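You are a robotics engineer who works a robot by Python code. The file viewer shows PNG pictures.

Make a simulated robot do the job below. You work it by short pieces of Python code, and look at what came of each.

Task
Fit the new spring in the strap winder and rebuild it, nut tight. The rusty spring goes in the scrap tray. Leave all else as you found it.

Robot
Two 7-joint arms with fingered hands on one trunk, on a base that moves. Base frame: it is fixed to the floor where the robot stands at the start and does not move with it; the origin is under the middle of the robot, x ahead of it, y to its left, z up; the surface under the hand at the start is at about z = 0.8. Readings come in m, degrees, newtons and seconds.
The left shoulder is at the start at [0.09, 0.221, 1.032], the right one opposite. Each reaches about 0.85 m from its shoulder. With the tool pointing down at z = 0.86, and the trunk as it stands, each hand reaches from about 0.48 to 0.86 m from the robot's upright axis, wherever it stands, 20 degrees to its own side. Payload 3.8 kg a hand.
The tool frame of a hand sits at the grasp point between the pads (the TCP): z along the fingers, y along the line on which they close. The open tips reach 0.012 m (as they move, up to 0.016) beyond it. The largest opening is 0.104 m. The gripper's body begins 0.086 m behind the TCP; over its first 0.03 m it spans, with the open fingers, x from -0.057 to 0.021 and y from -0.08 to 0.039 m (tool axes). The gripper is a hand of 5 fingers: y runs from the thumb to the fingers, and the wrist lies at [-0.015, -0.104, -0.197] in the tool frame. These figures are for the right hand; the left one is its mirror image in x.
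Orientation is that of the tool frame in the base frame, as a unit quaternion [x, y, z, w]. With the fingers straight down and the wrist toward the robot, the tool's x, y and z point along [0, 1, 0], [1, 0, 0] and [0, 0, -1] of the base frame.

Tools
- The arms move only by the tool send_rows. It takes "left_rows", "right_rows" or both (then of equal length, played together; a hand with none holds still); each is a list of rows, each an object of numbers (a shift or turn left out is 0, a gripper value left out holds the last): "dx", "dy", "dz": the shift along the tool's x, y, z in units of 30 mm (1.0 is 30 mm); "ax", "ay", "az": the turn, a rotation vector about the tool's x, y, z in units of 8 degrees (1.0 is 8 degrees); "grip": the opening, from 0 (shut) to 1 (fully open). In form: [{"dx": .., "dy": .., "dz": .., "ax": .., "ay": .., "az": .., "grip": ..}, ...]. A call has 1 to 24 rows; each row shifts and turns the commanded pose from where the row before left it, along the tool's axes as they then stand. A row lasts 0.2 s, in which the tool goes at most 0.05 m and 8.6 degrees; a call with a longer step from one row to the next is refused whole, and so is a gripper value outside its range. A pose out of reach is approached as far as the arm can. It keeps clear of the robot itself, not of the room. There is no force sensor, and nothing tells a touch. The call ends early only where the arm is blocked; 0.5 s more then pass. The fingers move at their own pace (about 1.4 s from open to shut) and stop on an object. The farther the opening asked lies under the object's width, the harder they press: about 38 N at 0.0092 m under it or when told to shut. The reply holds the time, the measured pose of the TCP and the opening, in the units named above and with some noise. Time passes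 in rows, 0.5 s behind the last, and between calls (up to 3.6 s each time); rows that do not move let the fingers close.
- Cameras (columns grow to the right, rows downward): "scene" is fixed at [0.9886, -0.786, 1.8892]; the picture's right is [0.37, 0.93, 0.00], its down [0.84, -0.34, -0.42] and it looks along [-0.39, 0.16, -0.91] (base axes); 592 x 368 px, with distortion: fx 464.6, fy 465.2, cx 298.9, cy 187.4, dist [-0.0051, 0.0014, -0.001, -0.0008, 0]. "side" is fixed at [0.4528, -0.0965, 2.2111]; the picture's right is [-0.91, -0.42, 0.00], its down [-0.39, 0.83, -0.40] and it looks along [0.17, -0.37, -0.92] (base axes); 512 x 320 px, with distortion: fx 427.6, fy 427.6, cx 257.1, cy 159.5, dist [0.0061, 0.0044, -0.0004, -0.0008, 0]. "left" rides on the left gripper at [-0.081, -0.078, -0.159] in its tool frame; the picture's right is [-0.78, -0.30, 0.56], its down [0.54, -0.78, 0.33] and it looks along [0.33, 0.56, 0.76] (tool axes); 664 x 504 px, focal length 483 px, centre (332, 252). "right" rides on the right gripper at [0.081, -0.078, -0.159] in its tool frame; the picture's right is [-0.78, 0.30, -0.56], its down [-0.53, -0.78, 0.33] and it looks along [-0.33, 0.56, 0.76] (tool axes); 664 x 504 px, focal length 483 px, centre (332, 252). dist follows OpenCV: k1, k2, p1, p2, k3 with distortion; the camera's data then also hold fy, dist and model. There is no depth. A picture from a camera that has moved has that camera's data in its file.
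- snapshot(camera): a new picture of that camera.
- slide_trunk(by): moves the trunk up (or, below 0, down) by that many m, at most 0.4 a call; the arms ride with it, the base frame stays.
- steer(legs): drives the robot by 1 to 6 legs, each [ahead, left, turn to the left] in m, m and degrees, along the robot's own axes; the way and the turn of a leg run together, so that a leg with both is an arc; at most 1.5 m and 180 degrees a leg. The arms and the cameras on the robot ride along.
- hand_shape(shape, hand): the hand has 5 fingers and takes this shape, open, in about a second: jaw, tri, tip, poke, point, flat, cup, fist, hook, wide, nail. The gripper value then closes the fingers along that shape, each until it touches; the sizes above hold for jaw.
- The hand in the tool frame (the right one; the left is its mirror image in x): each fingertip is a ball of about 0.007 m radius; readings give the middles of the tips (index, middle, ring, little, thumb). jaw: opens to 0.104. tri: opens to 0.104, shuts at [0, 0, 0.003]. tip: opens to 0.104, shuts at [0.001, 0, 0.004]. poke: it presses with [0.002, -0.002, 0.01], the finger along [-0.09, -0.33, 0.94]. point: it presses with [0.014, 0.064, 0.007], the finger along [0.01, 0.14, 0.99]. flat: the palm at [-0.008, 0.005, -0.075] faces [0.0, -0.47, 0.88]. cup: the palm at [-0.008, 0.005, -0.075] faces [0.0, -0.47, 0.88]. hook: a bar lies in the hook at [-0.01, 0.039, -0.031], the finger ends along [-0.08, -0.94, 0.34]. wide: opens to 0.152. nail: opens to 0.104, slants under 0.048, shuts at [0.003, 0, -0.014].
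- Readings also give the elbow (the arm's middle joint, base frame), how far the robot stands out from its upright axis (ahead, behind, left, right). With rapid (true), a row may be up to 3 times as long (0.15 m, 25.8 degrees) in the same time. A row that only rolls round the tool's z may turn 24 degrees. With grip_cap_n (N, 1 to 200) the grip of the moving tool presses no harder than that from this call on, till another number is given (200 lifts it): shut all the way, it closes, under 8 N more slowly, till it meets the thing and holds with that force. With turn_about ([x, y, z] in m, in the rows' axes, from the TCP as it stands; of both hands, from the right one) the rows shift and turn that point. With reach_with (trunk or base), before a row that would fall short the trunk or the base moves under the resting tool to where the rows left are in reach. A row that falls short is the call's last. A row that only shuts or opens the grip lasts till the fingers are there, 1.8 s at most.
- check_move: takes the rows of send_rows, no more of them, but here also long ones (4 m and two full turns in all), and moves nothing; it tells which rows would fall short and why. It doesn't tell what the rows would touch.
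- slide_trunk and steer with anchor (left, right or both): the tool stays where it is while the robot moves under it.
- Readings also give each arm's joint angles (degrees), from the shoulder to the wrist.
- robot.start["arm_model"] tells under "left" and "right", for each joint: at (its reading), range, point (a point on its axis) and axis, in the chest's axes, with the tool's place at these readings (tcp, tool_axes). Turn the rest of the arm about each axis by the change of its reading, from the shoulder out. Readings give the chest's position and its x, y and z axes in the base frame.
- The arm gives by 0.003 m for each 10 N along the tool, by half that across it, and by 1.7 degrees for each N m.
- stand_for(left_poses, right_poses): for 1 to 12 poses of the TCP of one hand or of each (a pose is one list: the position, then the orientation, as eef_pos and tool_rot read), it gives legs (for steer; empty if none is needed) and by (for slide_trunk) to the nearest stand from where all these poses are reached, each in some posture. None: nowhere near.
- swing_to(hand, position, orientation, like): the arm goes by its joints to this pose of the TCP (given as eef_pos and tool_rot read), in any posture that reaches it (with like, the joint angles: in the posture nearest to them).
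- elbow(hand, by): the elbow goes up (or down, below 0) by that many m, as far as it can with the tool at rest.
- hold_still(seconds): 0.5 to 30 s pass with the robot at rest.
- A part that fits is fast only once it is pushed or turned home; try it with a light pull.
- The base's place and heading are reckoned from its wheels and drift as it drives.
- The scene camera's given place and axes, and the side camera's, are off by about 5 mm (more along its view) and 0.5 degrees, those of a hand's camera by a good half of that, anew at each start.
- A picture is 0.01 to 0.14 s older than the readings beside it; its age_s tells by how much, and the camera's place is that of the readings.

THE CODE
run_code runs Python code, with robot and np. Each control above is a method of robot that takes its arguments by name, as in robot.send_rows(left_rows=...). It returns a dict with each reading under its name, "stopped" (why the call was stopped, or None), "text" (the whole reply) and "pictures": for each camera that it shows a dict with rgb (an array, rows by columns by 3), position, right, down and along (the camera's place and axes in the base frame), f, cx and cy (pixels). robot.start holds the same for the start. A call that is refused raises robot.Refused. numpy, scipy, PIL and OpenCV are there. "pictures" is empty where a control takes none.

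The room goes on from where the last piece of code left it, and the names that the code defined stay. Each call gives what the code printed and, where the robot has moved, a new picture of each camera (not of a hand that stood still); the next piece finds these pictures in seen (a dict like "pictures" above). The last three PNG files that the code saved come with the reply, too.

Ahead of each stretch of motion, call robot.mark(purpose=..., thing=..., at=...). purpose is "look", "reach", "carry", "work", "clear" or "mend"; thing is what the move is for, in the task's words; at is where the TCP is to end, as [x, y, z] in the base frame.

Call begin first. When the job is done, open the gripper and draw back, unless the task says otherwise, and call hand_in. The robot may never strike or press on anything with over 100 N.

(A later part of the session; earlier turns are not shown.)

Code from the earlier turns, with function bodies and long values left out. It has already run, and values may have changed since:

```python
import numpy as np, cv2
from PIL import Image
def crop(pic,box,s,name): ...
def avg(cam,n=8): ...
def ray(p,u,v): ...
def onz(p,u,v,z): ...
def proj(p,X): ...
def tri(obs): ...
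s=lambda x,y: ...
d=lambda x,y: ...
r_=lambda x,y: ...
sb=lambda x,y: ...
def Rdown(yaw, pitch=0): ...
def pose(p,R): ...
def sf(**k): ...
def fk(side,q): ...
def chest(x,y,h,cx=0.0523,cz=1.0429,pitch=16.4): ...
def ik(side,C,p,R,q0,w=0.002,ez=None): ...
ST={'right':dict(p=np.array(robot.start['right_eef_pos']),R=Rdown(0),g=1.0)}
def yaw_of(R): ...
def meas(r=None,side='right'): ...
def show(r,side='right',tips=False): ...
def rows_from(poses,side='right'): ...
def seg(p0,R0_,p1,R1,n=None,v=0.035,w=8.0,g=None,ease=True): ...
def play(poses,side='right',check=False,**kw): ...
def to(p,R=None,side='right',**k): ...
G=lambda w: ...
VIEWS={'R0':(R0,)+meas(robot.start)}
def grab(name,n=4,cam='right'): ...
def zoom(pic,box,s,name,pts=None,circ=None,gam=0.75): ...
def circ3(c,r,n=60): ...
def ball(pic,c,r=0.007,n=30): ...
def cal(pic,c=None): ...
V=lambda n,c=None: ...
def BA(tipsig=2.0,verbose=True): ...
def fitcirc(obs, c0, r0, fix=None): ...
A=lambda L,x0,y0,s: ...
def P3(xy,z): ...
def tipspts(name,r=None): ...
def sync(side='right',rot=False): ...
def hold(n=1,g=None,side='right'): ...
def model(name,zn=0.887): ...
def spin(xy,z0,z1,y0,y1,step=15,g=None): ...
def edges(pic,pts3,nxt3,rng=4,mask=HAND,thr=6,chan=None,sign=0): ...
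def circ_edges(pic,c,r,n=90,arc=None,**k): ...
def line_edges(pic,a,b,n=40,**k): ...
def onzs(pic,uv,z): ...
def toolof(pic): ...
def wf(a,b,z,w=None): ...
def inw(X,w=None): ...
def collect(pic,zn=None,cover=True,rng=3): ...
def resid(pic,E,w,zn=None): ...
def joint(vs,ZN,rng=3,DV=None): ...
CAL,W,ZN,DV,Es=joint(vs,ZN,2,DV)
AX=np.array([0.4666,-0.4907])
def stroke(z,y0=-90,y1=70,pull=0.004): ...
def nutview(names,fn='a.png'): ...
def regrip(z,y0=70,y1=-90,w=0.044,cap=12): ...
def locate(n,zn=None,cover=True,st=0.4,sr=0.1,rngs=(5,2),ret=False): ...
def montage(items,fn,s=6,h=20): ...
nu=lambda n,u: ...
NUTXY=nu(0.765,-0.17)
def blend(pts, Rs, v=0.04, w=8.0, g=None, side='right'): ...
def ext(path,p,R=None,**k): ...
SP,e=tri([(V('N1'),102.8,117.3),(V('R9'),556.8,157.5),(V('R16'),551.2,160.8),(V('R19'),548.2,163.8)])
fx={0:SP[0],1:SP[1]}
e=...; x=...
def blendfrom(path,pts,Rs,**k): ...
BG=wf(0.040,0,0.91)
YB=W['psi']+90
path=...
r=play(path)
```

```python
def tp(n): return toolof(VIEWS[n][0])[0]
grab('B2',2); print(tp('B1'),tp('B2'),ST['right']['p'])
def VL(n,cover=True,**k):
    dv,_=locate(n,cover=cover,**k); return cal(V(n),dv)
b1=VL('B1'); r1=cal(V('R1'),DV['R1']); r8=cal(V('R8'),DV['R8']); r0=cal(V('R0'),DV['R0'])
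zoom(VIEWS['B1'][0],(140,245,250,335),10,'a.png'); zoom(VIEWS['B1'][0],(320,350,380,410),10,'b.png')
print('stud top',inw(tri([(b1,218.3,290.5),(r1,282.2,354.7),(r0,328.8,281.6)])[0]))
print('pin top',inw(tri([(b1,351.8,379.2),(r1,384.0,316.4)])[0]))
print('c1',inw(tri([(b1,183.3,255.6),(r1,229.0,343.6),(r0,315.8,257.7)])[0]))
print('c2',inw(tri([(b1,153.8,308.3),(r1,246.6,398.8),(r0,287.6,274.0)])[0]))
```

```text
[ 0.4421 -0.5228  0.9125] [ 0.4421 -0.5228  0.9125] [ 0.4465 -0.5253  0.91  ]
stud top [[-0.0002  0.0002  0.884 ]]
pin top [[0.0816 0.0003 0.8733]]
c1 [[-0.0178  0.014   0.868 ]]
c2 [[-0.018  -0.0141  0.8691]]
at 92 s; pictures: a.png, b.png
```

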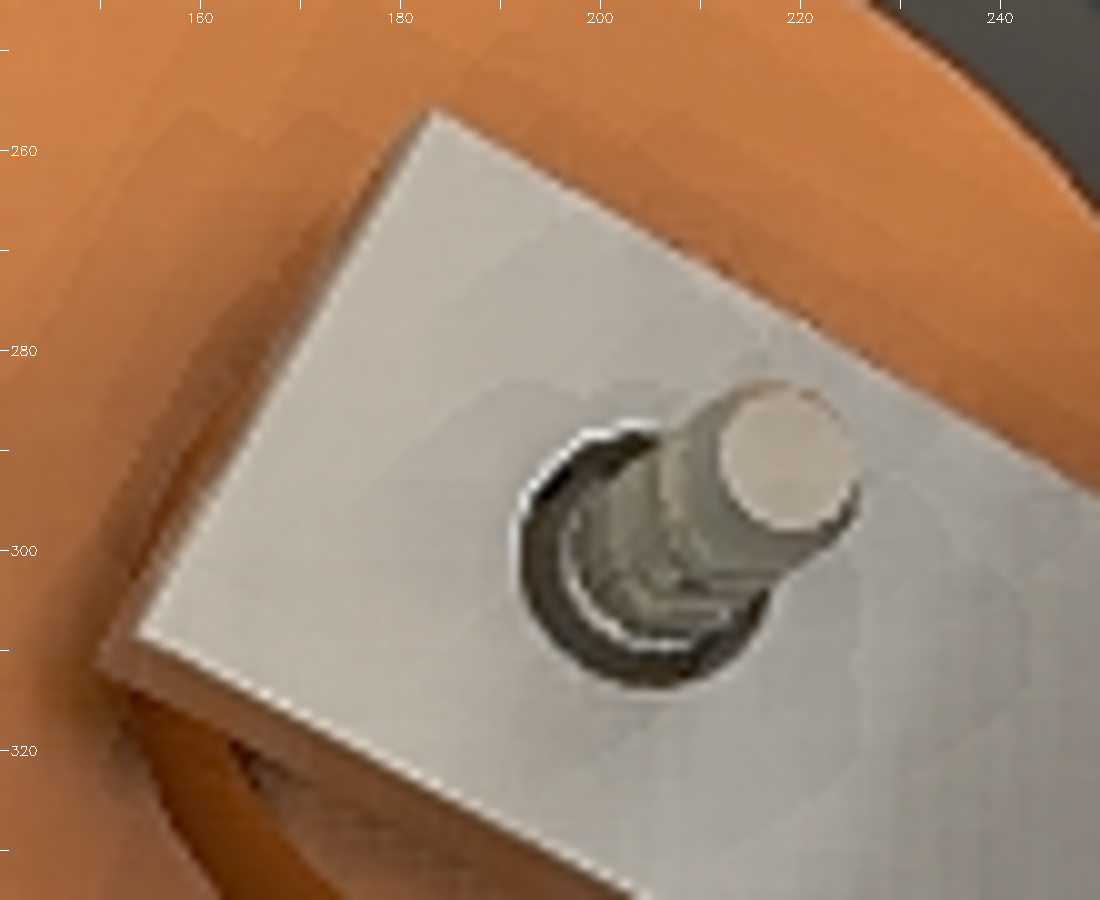

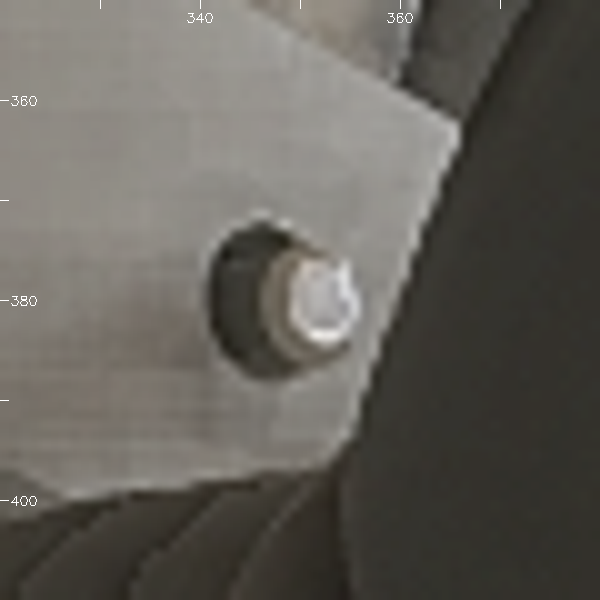

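```python
T=wf(0.040,0,0.871)
r=play(to(T+[0.002,-0.001,0],n=4,g=G(0.046))); grab('B3',2); print(tp('B3'),T,inw(tp('B3')), r['chest position'], r['robot x, y, heading'])
```

```text
t 93.0 stop None p [ 0.4477 -0.5258  0.8733] yaw -30.3 z-axis [-0.001   0.0017 -1.    ] w 0.0464
   err mm [-0.8  0.5  2.3] rot [ 0.1   0.06 -0.09] q [72.7, 113.4, -57.7, 117.6, 75.7, -56.7, 46.6] elb [0.0202, -0.5006, 1.0984]
[ 0.4489 -0.5249  0.8716] [ 0.4465 -0.5253  0.871 ] [[0.0385 0.0018 0.8716]] [0.0533, -0.0007, 1.041] [0.0005, 0.0006, 0.1]
at 93 s; pictures: scene, right, side
```

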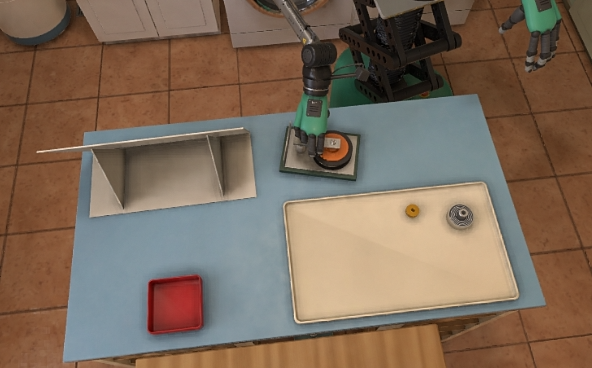

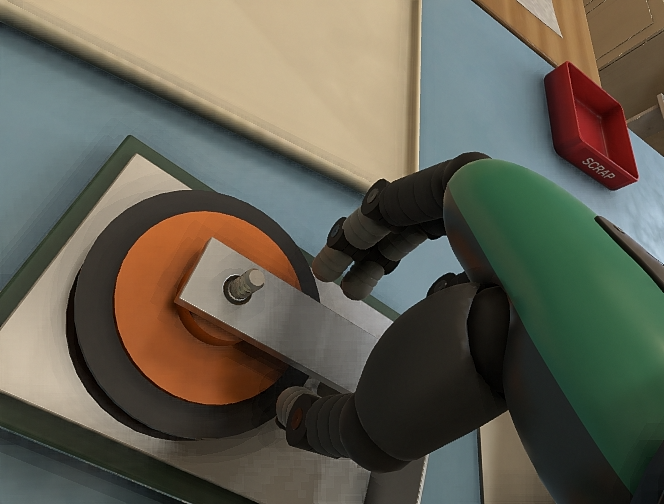

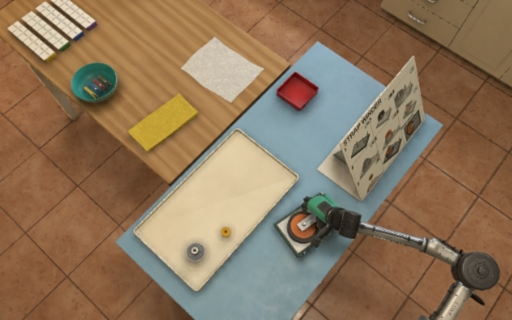

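```python
T2=T+[0.0003,-0.0008,-0.0007]
r=play(to(T2,n=1,g=G(0.036))+[(T2,Rdown(YB),0.0)],grip_cap_n=9); print(r['right_fingertips']); grab('B4',2); print(inw(tp('B4')))
robot.mark(purpose='carry',thing='bridge',at=[float(x) for x in P3(nu(0.775,-0.275),0.815)])
r=play(to(T2+[0,0,0.028],n=5)); print(r['right_fingertips']); grab('B5',2); print(inw(tp('B5')))
Image.fromarray(np.hstack([zoom(VIEWS[n][0],(150,200,400,450),3,None) for n in('B4','B5')])).save('a.png')
```

```text
t 94.5 stop None p [ 0.4477 -0.5244  0.8716] yaw -30.3 z-axis [ 0.0017  0.001  -1.    ] w 0.0234
   err mm [0.9 1.7 1.3] rot [ 0.06 -0.1  -0.09] q [72.7, 113.7, -58.0, 118.0, 75.6, -56.4, 46.8] elb [0.0203, -0.4974, 1.0959]
[[0.0079, 0.0191, 0.0042], [-0.008, 0.0189, 0.0034], [-0.0247, -0.007, -0.0572], [-0.036, -0.0082, -0.0644], [-0.0004, -0.0202, 0.0034]]
[[0.0404 0.     0.8707]]
t 95.8 stop None p [ 0.4483 -0.5232  0.9002] yaw -30.4 z-axis [ 0.0007  0.0027 -1.    ] w 0.0222
   err mm [1.5 2.9 1.9] rot [ 0.16 -0.04 -0.19] q [75.6, 113.1, -55.3, 117.2, 78.2, -61.4, 44.4] elb [0.0231, -0.4952, 1.0904]
[[0.0085, 0.0187, 0.0043], [-0.0082, 0.0177, 0.0043], [-0.0245, -0.005, -0.0661], [-0.0374, -0.0055, -0.0696], [-0.0004, -0.0202, 0.0034]]
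[[0.0399 0.0001 0.9013]]
at 96 s; pictures: scene, right, side, a.png
```

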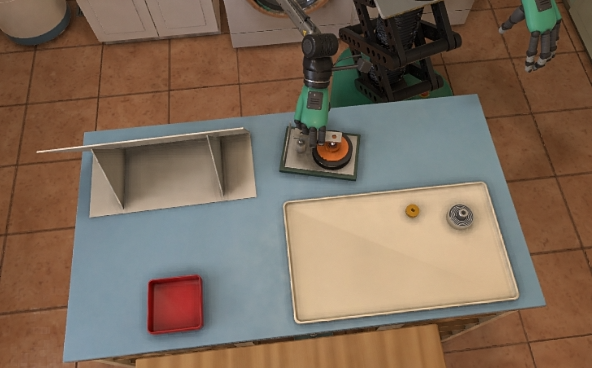

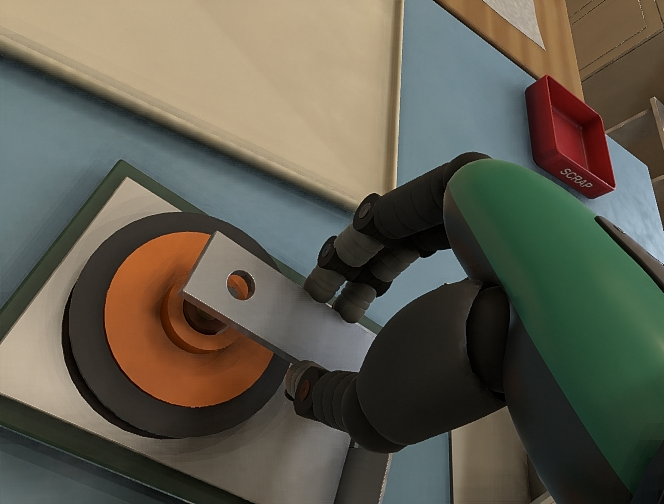

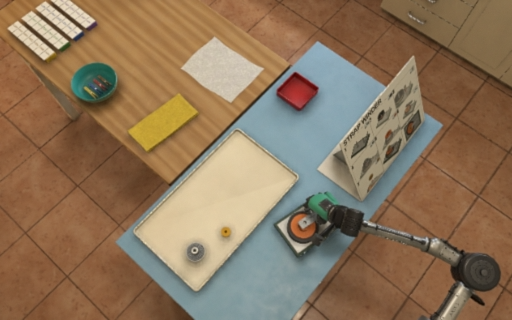

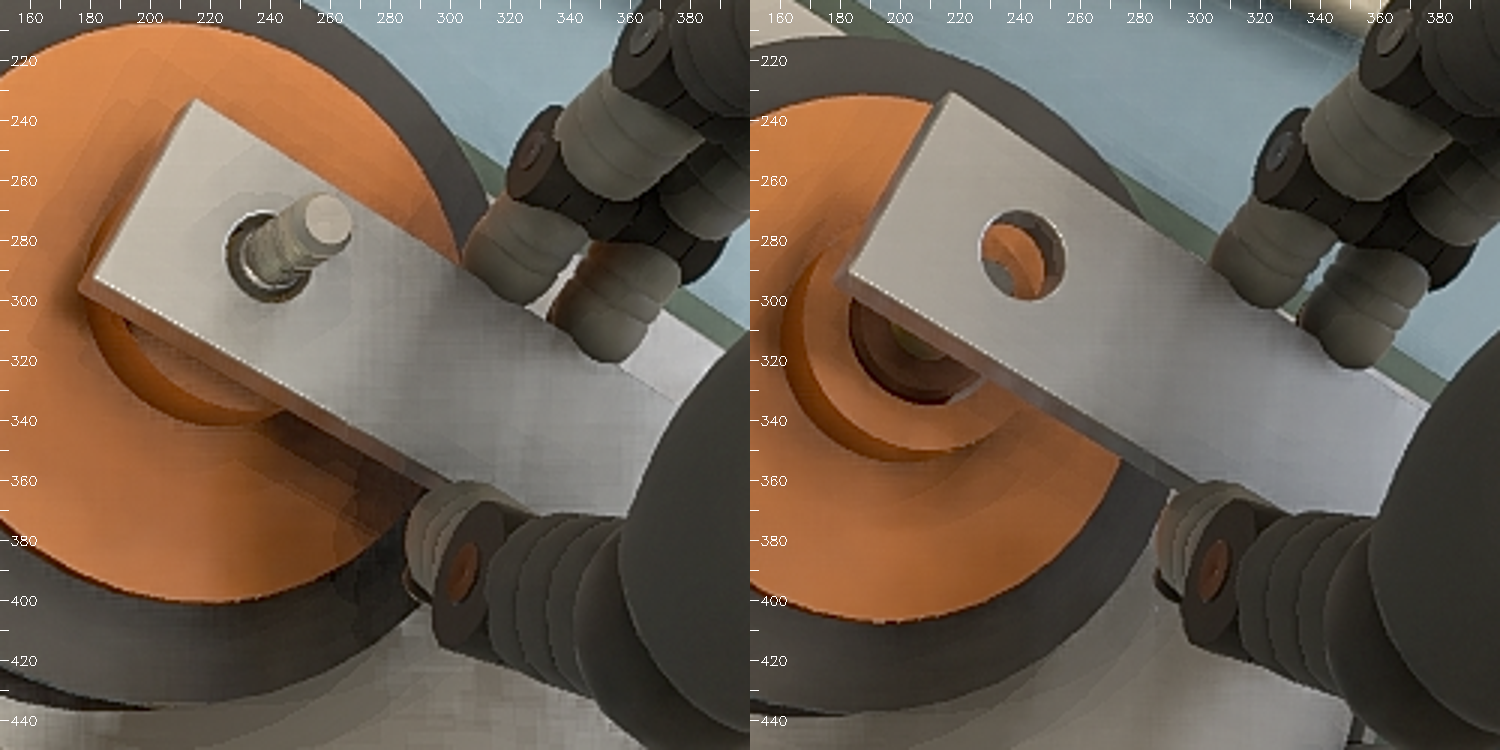

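```python
BRXY=nu(0.778,-0.278); p0=ST['right']['p'][:2]; dl=BRXY-p0
path=blend([P3(p0+dl*0.15,0.912),P3(p0+dl*0.6,0.90),P3(p0+dl*0.92,0.86),P3(BRXY,0.838)],[Rdown(YB)]*4,v=0.035)
path=ext(path,P3(BRXY,0.8145),n=4)
r=play(path); print(r['right_fingertips']); grab('B6',2); print(tp('B6'))
zoom(VIEWS['B6'][0],(150,200,400,450),4,'a.png')
```

```text
t 98.7 stop None p [ 0.673  -0.4777  0.8176] yaw -30.2 z-axis [ 0.0045  0.0003 -1.    ] w 0.0224
   err mm [0.2 1.4 3.1] rot [ 0.01 -0.26  0.01] q [77.7, 58.7, -49.6, 74.0, 48.2, -71.1, 40.6] elb [0.2539, -0.458, 0.9642]
[[0.0085, 0.0187, 0.0043], [-0.0079, 0.0177, 0.0038], [-0.0253, -0.0034, -0.0661], [-0.0374, -0.0055, -0.0696], [-0.0004, -0.0202, 0.0034]]
[ 0.674  -0.4781  0.8175]
at 99 s; pictures: scene, right, side, a.png
```

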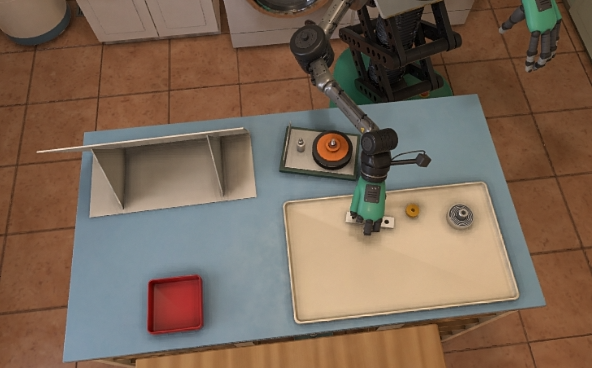

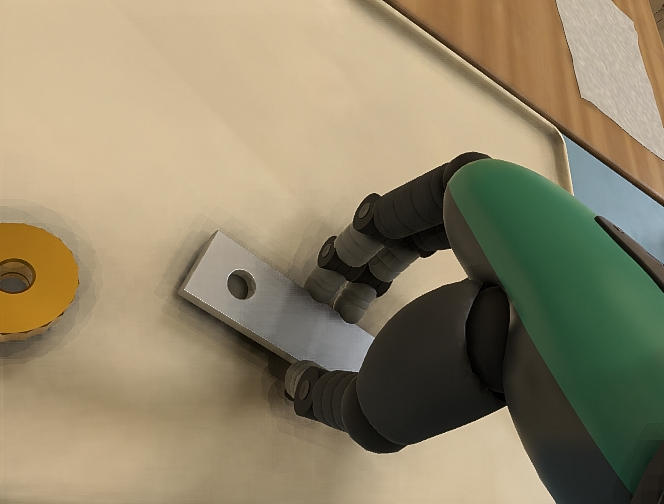

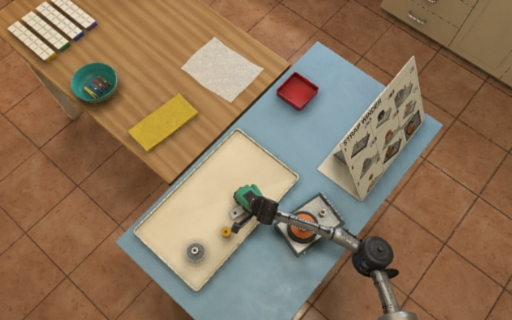

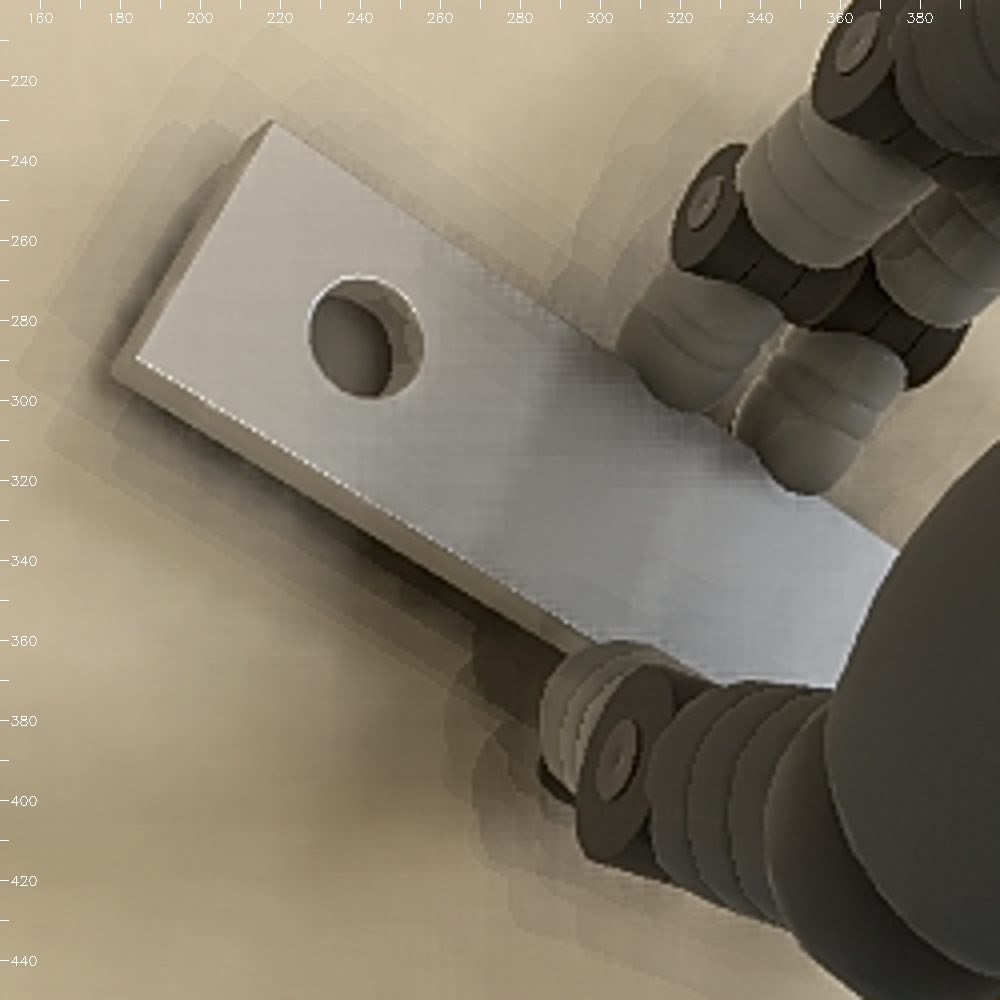

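```python
r=play(to(P3(BRXY,0.8115),n=1)+[(P3(BRXY,0.8115),Rdown(YB),None)]); grab('B7',1); print(tp('B7'))
robot.mark(purpose='clear',thing='bridge',at=[float(BRXY[0]),float(BRXY[1]),0.85])
r=play([(P3(BRXY,0.8115),Rdown(YB),G(0.044))]+seg(P3(BRXY,0.8115),Rdown(YB),P3(BRXY,0.85),Rdown(YB),n=2)); grab('B8',1)
robot.mark(purpose='reach',thing='cover',at=[float(AX[0]),float(AX[1]),0.861])
dl=AX-BRXY; YC=-30
path=blend([P3(BRXY+dl*0.15,0.885),P3(BRXY+dl*0.5,0.915),P3(BRXY+dl*0.85,0.92),P3(AX,0.912)],[Rdown(YC)]*4,v=0.035,g=G(0.06))
path=ext(path,P3(AX,0.90),n=2)
r=play(path); grab('C1',2); print(tp('C1'), locate('C1'))
zoom(VIEWS['C1'][0],(150,230,400,470),4.5,'a.png'); zoom(VIEWS['B8'][0],(0,0,664,504),1.5,'b.png')
```

```text
t 99.2 stop None p [ 0.6731 -0.4779  0.8175] yaw -30.2 z-axis [ 0.0062  0.0013 -1.    ] w 0.0224
   err mm [0.3 1.2 6. ] rot [ 0.07 -0.35  0.01] q [77.6, 58.6, -49.6, 73.7, 48.2, -70.8, 40.5] elb [0.2519, -0.4585, 0.9648]
[ 0.674  -0.4783  0.8173]
t 101.3 stop None p [ 0.6749 -0.4788  0.8512] yaw -30.3 z-axis [ 0.0017  0.001  -1.    ] w 0.0441
   err mm [2.1 0.3 1.2] rot [ 0.06 -0.1  -0.09] q [81.2, 57.9, -48.3, 73.4, 48.5, -75.3, 38.5] elb [0.2573, -0.4552, 0.976]
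t 103.8 stop None p [ 0.4658 -0.4909  0.9023] yaw -30.3 z-axis [ 0.0017  0.001  -1.    ] w 0.0583
   err mm [-0.8 -0.2  2.3] rot [ 0.06 -0.1  -0.25] q [74.7, 107.3, -52.7, 118.9, 73.6, -66.2, 50.5] elb [0.0428, -0.5057, 1.0849]
[ 0.4657 -0.4916  0.9006] (array([ 0.0351,  0.0638, -0.3945,  0.0342,  0.1023,  0.0433]), np.float64(0.888))
at 104 s; pictures: scene, right, side, a.png, b.png
```

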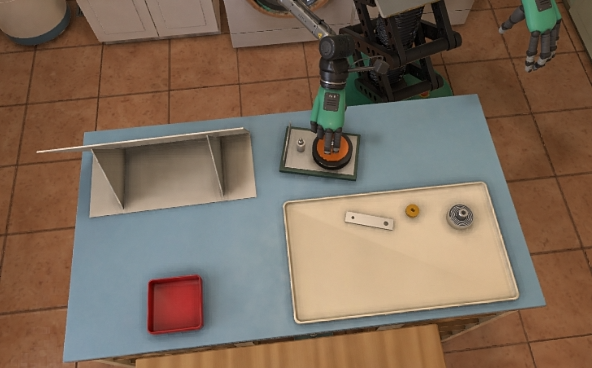

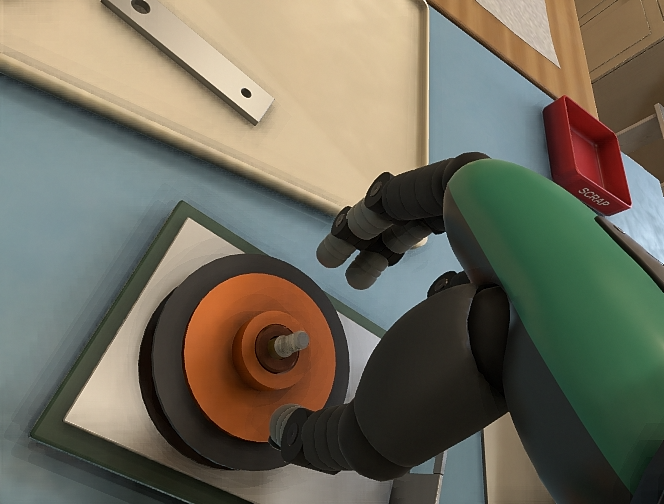

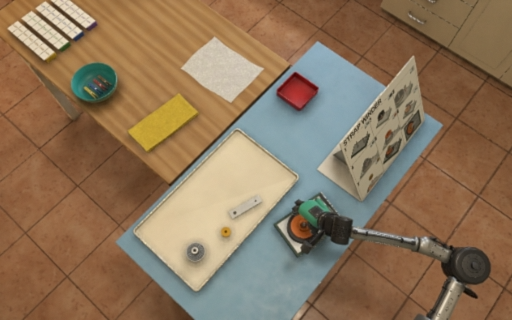

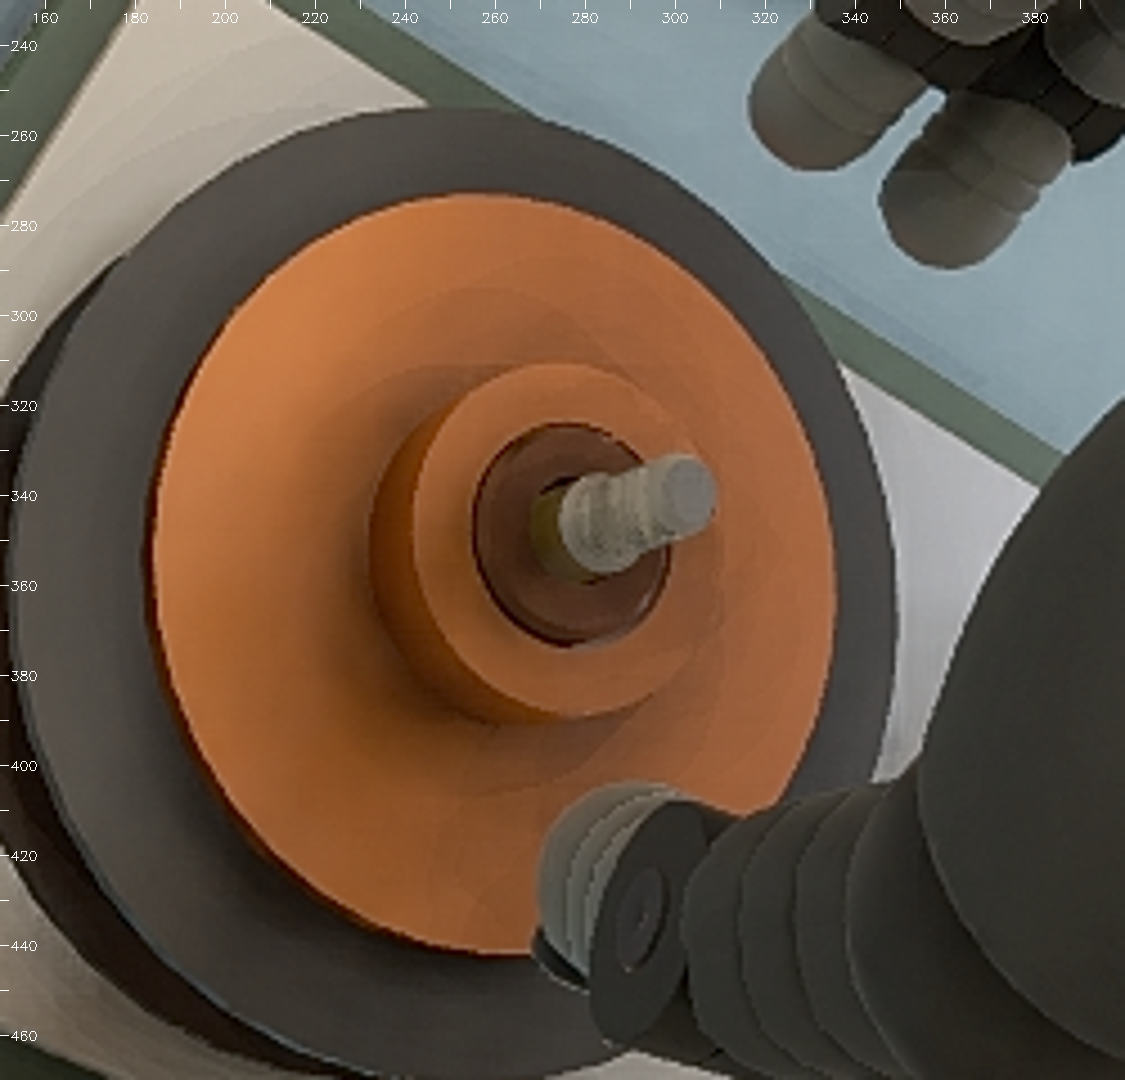

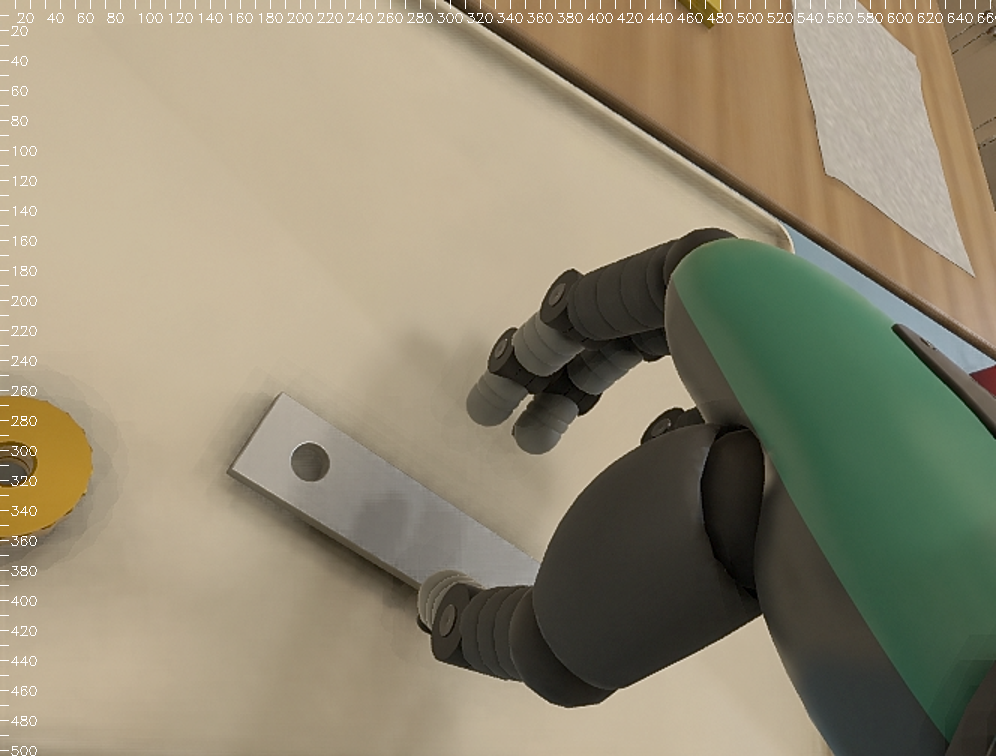

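```python
c1=VL('C1'); fx={0:W['x'],1:W['y']}
print('collar top',fitcirc([(c1,A([(414,530),(435,430),(490,380),(560,363),(640,385),(445,635),(500,695),(580,716),(650,692)],150,230,4.5))],P3(AX,0.86),0.018,fx))
print('collar foot',fitcirc([(c1,A([(369,540),(385,465),(400,645),(450,700),(520,724)],150,230,4.5))],P3(AX,0.85),0.018,{**fx,2:W['zc']}))
print('bore',fitcirc([(c1,A([(472,530),(495,455),(565,422),(630,445),(500,610),(570,647),(640,625),(672,560)],150,230,4.5))],P3(AX,0.86),0.012,fx))
zoom(VIEWS['C1'][0],(90,0,290,140),6,'a.png'); zoom(VIEWS['B8'][0],(140,245,260,345),10,'b.png'); zoom(VIEWS['N3'][0],(230,295,330,395),8,'c.png')
```

```text
collar top (array([ 0.4666, -0.4907,  0.8609,  0.0182]), 0.24)
collar foot (array([ 0.4666, -0.4907,  0.8495,  0.0178]), 0.31)
bore (array([ 0.4666, -0.4907,  0.8608,  0.0117]), 0.18)
at 104 s; pictures: a.png, b.png, c.png
```

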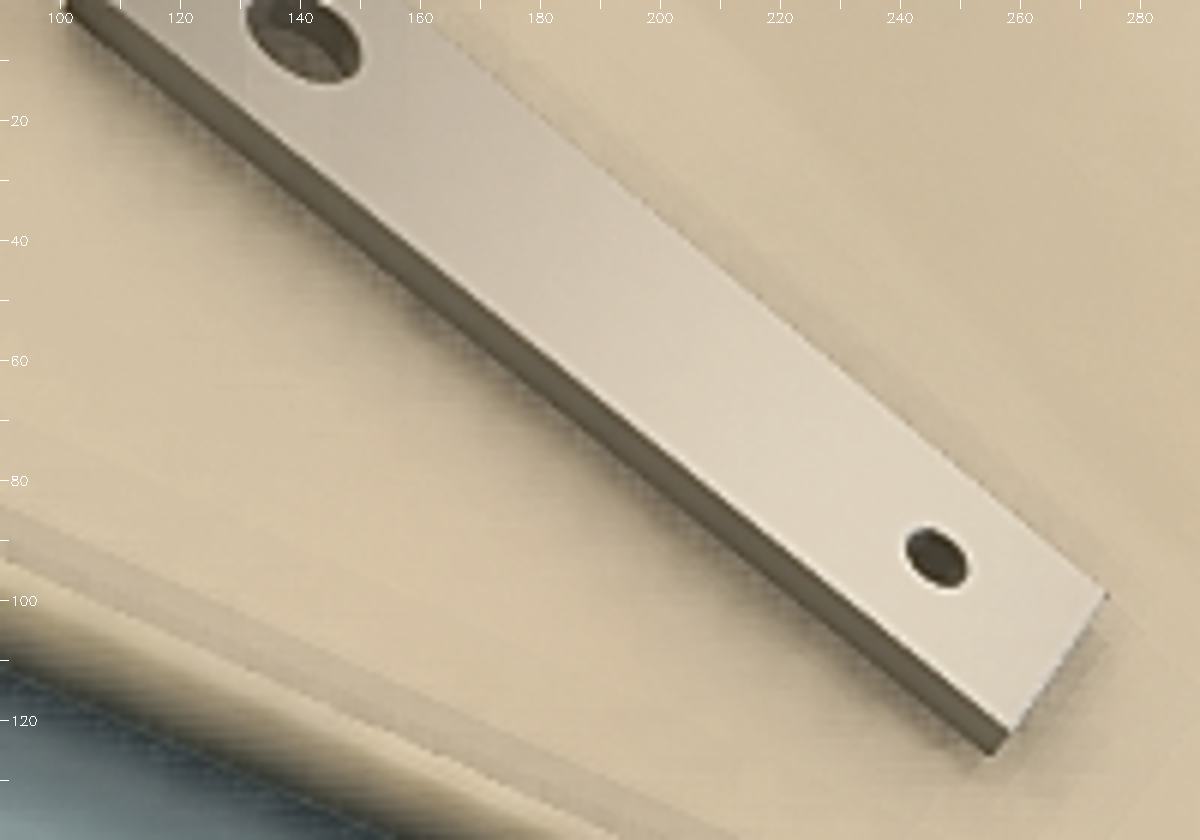

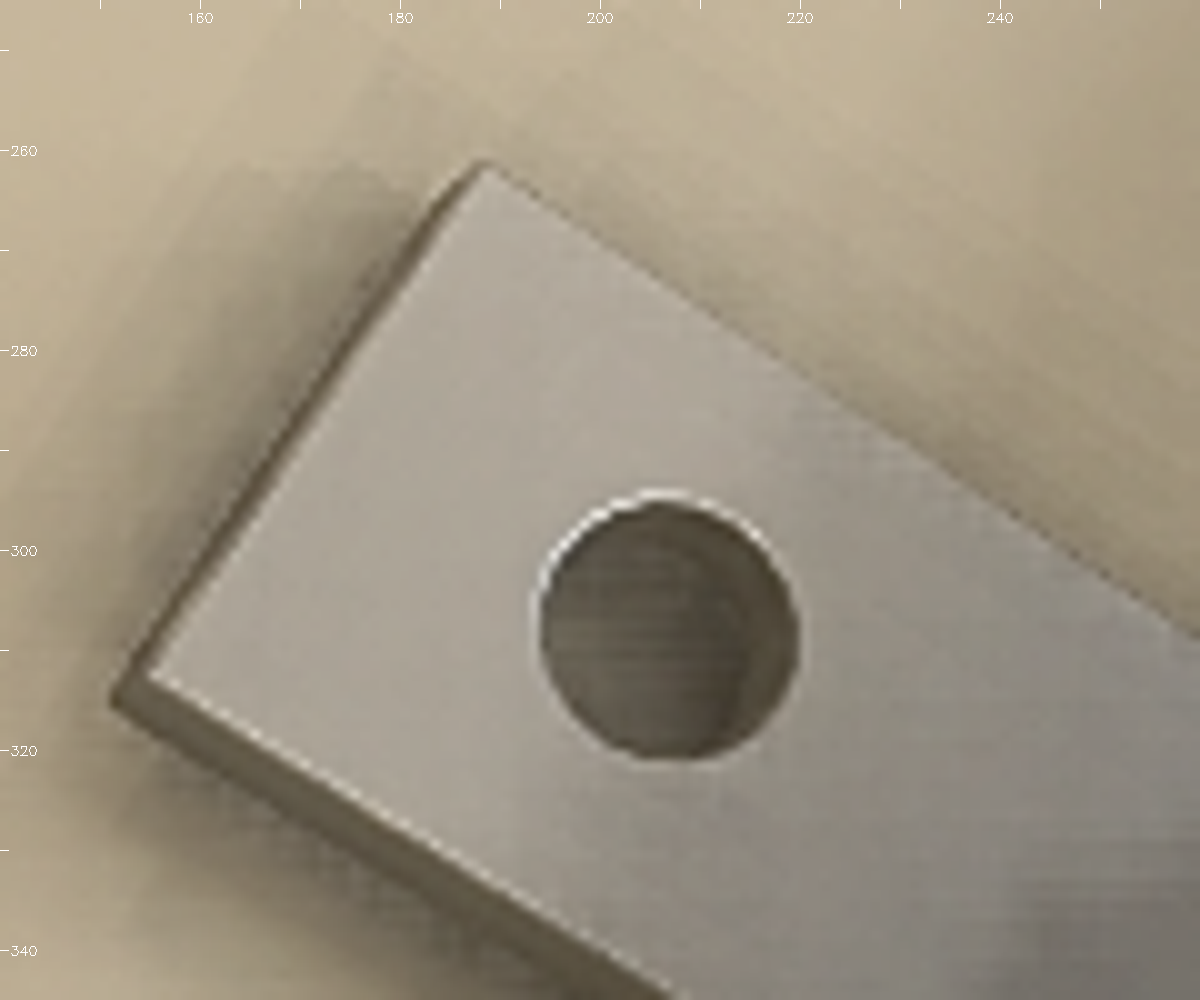

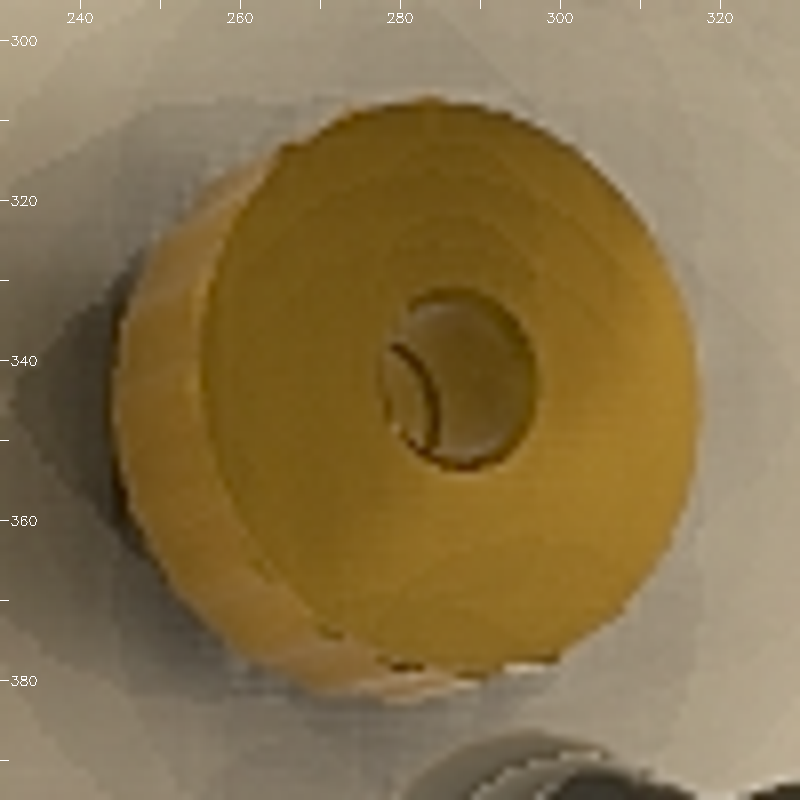

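```python
H1,e=tri([(V('B8'),206.7,307.7),(c1,140.5,5.3)]); print('big hole',H1,e)
for z in (0.808,0.810,0.812):
    print(z,onz(V('B8'),188.7,261.2,z),onz(V('B8'),154.7,312.7,z),np.linalg.norm(onz(V('B8'),188.7,261.2,z)-onz(V('B8'),154.7,312.7,z)),onz(c1,246,93,z),np.linalg.norm(onz(c1,246,93,z)-onz(c1,140.5,5.3,z)))
print('nut',tri([(V('N3'),287.2,342.3),(V('B6'),13.5,276.2)]))
zoom(VIEWS['B6'][0],(0,210,100,350),7,'b.png')
r=play(to(P3(AX,0.8625),n=5,g=G(0.054))); grab('C2',2); print(inw(tp('C2')))
zoom(VIEWS['C2'][0],(180,210,420,450),4.5,'a.png')
```

```text
big hole [ 0.6958 -0.4451  0.81  ] [0.0004, 0.0004]
0.808 [ 0.7177 -0.4383  0.808 ] [ 0.6941 -0.4228  0.808 ] 0.02829820330572004 [ 0.652  -0.5155  0.808 ] 0.08337747671508854
0.81 [ 0.717  -0.4376  0.81  ] [ 0.6936 -0.4222  0.81  ] 0.02802089453691292 [ 0.6503 -0.5144  0.81  ] 0.08271835162909982
0.812 [ 0.7163 -0.4369  0.812 ] [ 0.6931 -0.4217  0.812 ] 0.02774358576810574 [ 0.6486 -0.5134  0.812 ] 0.08205922654311133
nut (array([ 0.6921, -0.3711,  0.8212]), [0.0006, 0.0006])
t 105.2 stop None p [ 0.4671 -0.489   0.8618] yaw -30.3 z-axis [ 0.0007  0.0027 -1.    ] w 0.0541
   err mm [ 0.5  1.7 -0.7] rot [ 0.16 -0.04 -0.25] q [72.0, 107.3, -57.0, 120.0, 69.1, -60.8, 54.4] elb [0.0462, -0.5064, 1.0813]
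[[-0.0012 -0.0009  0.8624]]
at 105 s; pictures: scene, right, side, b.png, a.png
```

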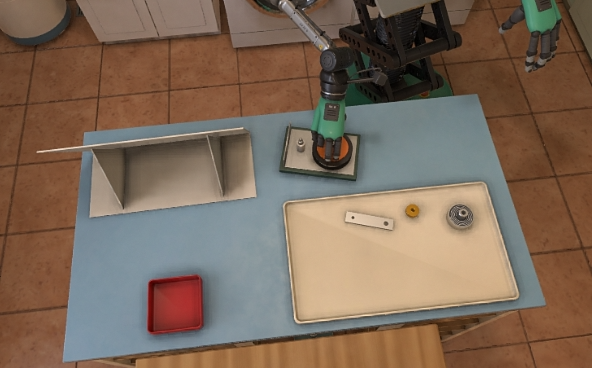

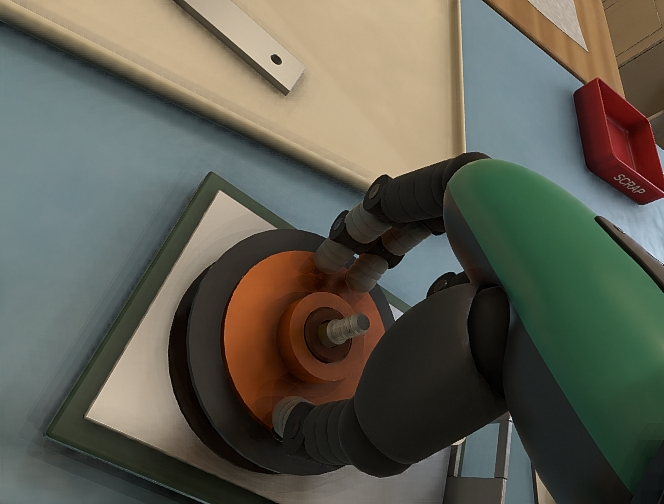

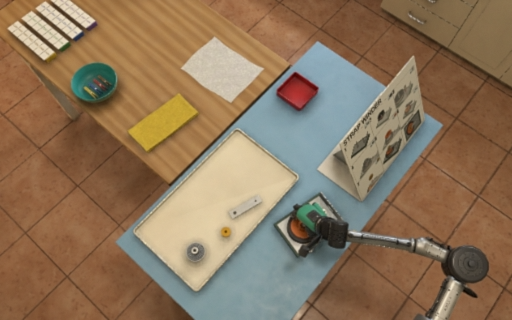

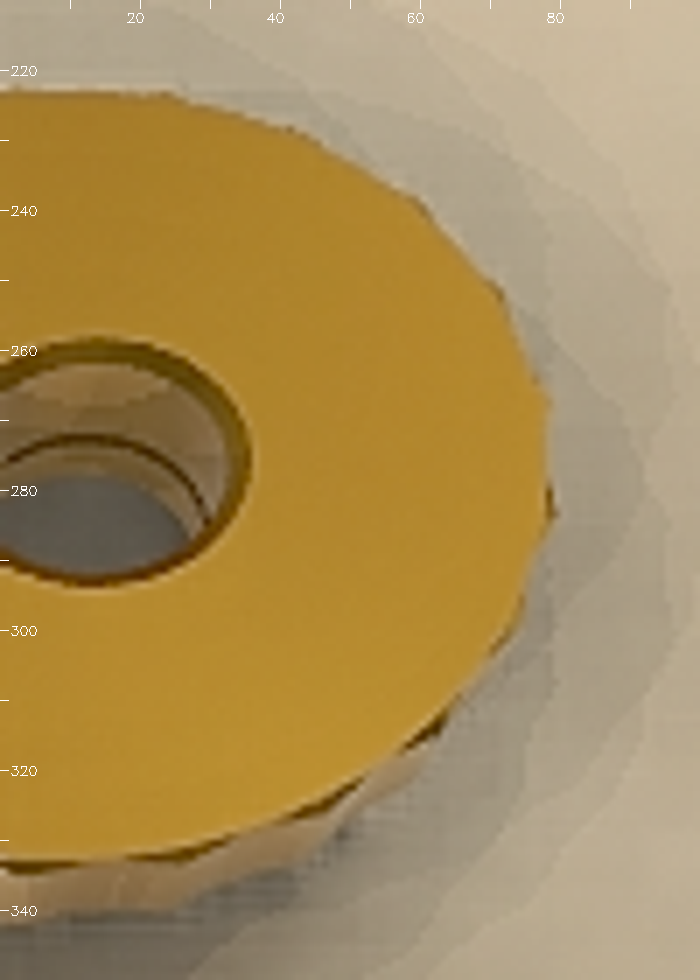

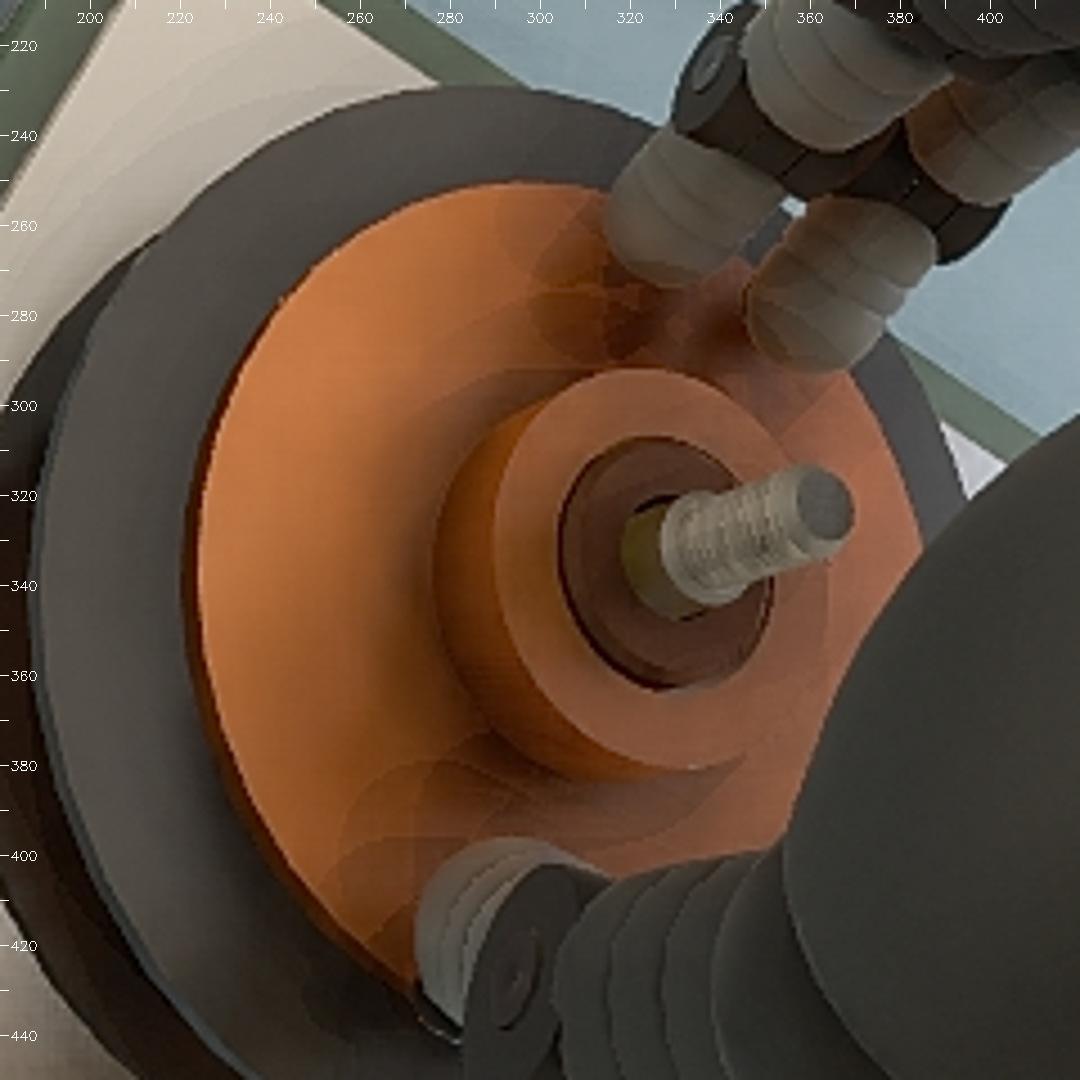

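```python
T=P3(AX+[-0.0002,-0.001],0.8622)
r=play(to(T,n=1,g=G(0.044))+[(T,Rdown(YC),0.0)],grip_cap_n=9); print(r['right_fingertips']); grab('C3',2); print(inw(tp('C3')))
robot.mark(purpose='carry',thing='cover',at=[float(x) for x in P3(nu(0.778,-0.405),0.823)])
r=play(to(T+[0,0,0.018],n=4)); print(r['right_fingertips']); grab('C4',2); print(inw(tp('C4')))
Image.fromarray(np.hstack([zoom(VIEWS[n][0],(150,200,420,480),2.8,None) for n in('C3','C4')])).save('a.png')
```

```text
t 106.7 stop None p [ 0.4666 -0.4896  0.8629] yaw -30.3 z-axis [ 0.0017  0.001  -1.    ] w 0.0297
   err mm [0.2 2.1 0.7] rot [ 0.06 -0.1  -0.25] q [71.9, 107.5, -57.0, 119.9, 69.1, -60.6, 54.3] elb [0.0467, -0.5065, 1.0854]
[[0.0092, 0.0218, 0.0041], [-0.0091, 0.0218, 0.0039], [-0.0255, -0.0068, -0.0556], [-0.0369, -0.0075, -0.0619], [-0.0004, -0.0251, 0.0028]]
[[-0.0003 -0.0004  0.8624]]
t 108.1 stop None p [ 0.4666 -0.4923  0.8794] yaw -30.3 z-axis [ 0.0007  0.0027 -1.    ] w 0.029
   err mm [ 0.2 -0.6 -0.8] rot [ 0.16 -0.04 -0.25] q [72.8, 107.7, -54.9, 119.4, 71.5, -62.8, 52.3] elb [0.0447, -0.5084, 1.0848]
[[0.009, 0.0204, 0.0041], [-0.0091, 0.0218, 0.0039], [-0.0252, -0.0054, -0.0658], [-0.0367, -0.0065, -0.0702], [0.0, -0.0231, 0.003]]
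[[0.0023 0.0001 0.8796]]
at 108 s; pictures: scene, right, side, a.png
```

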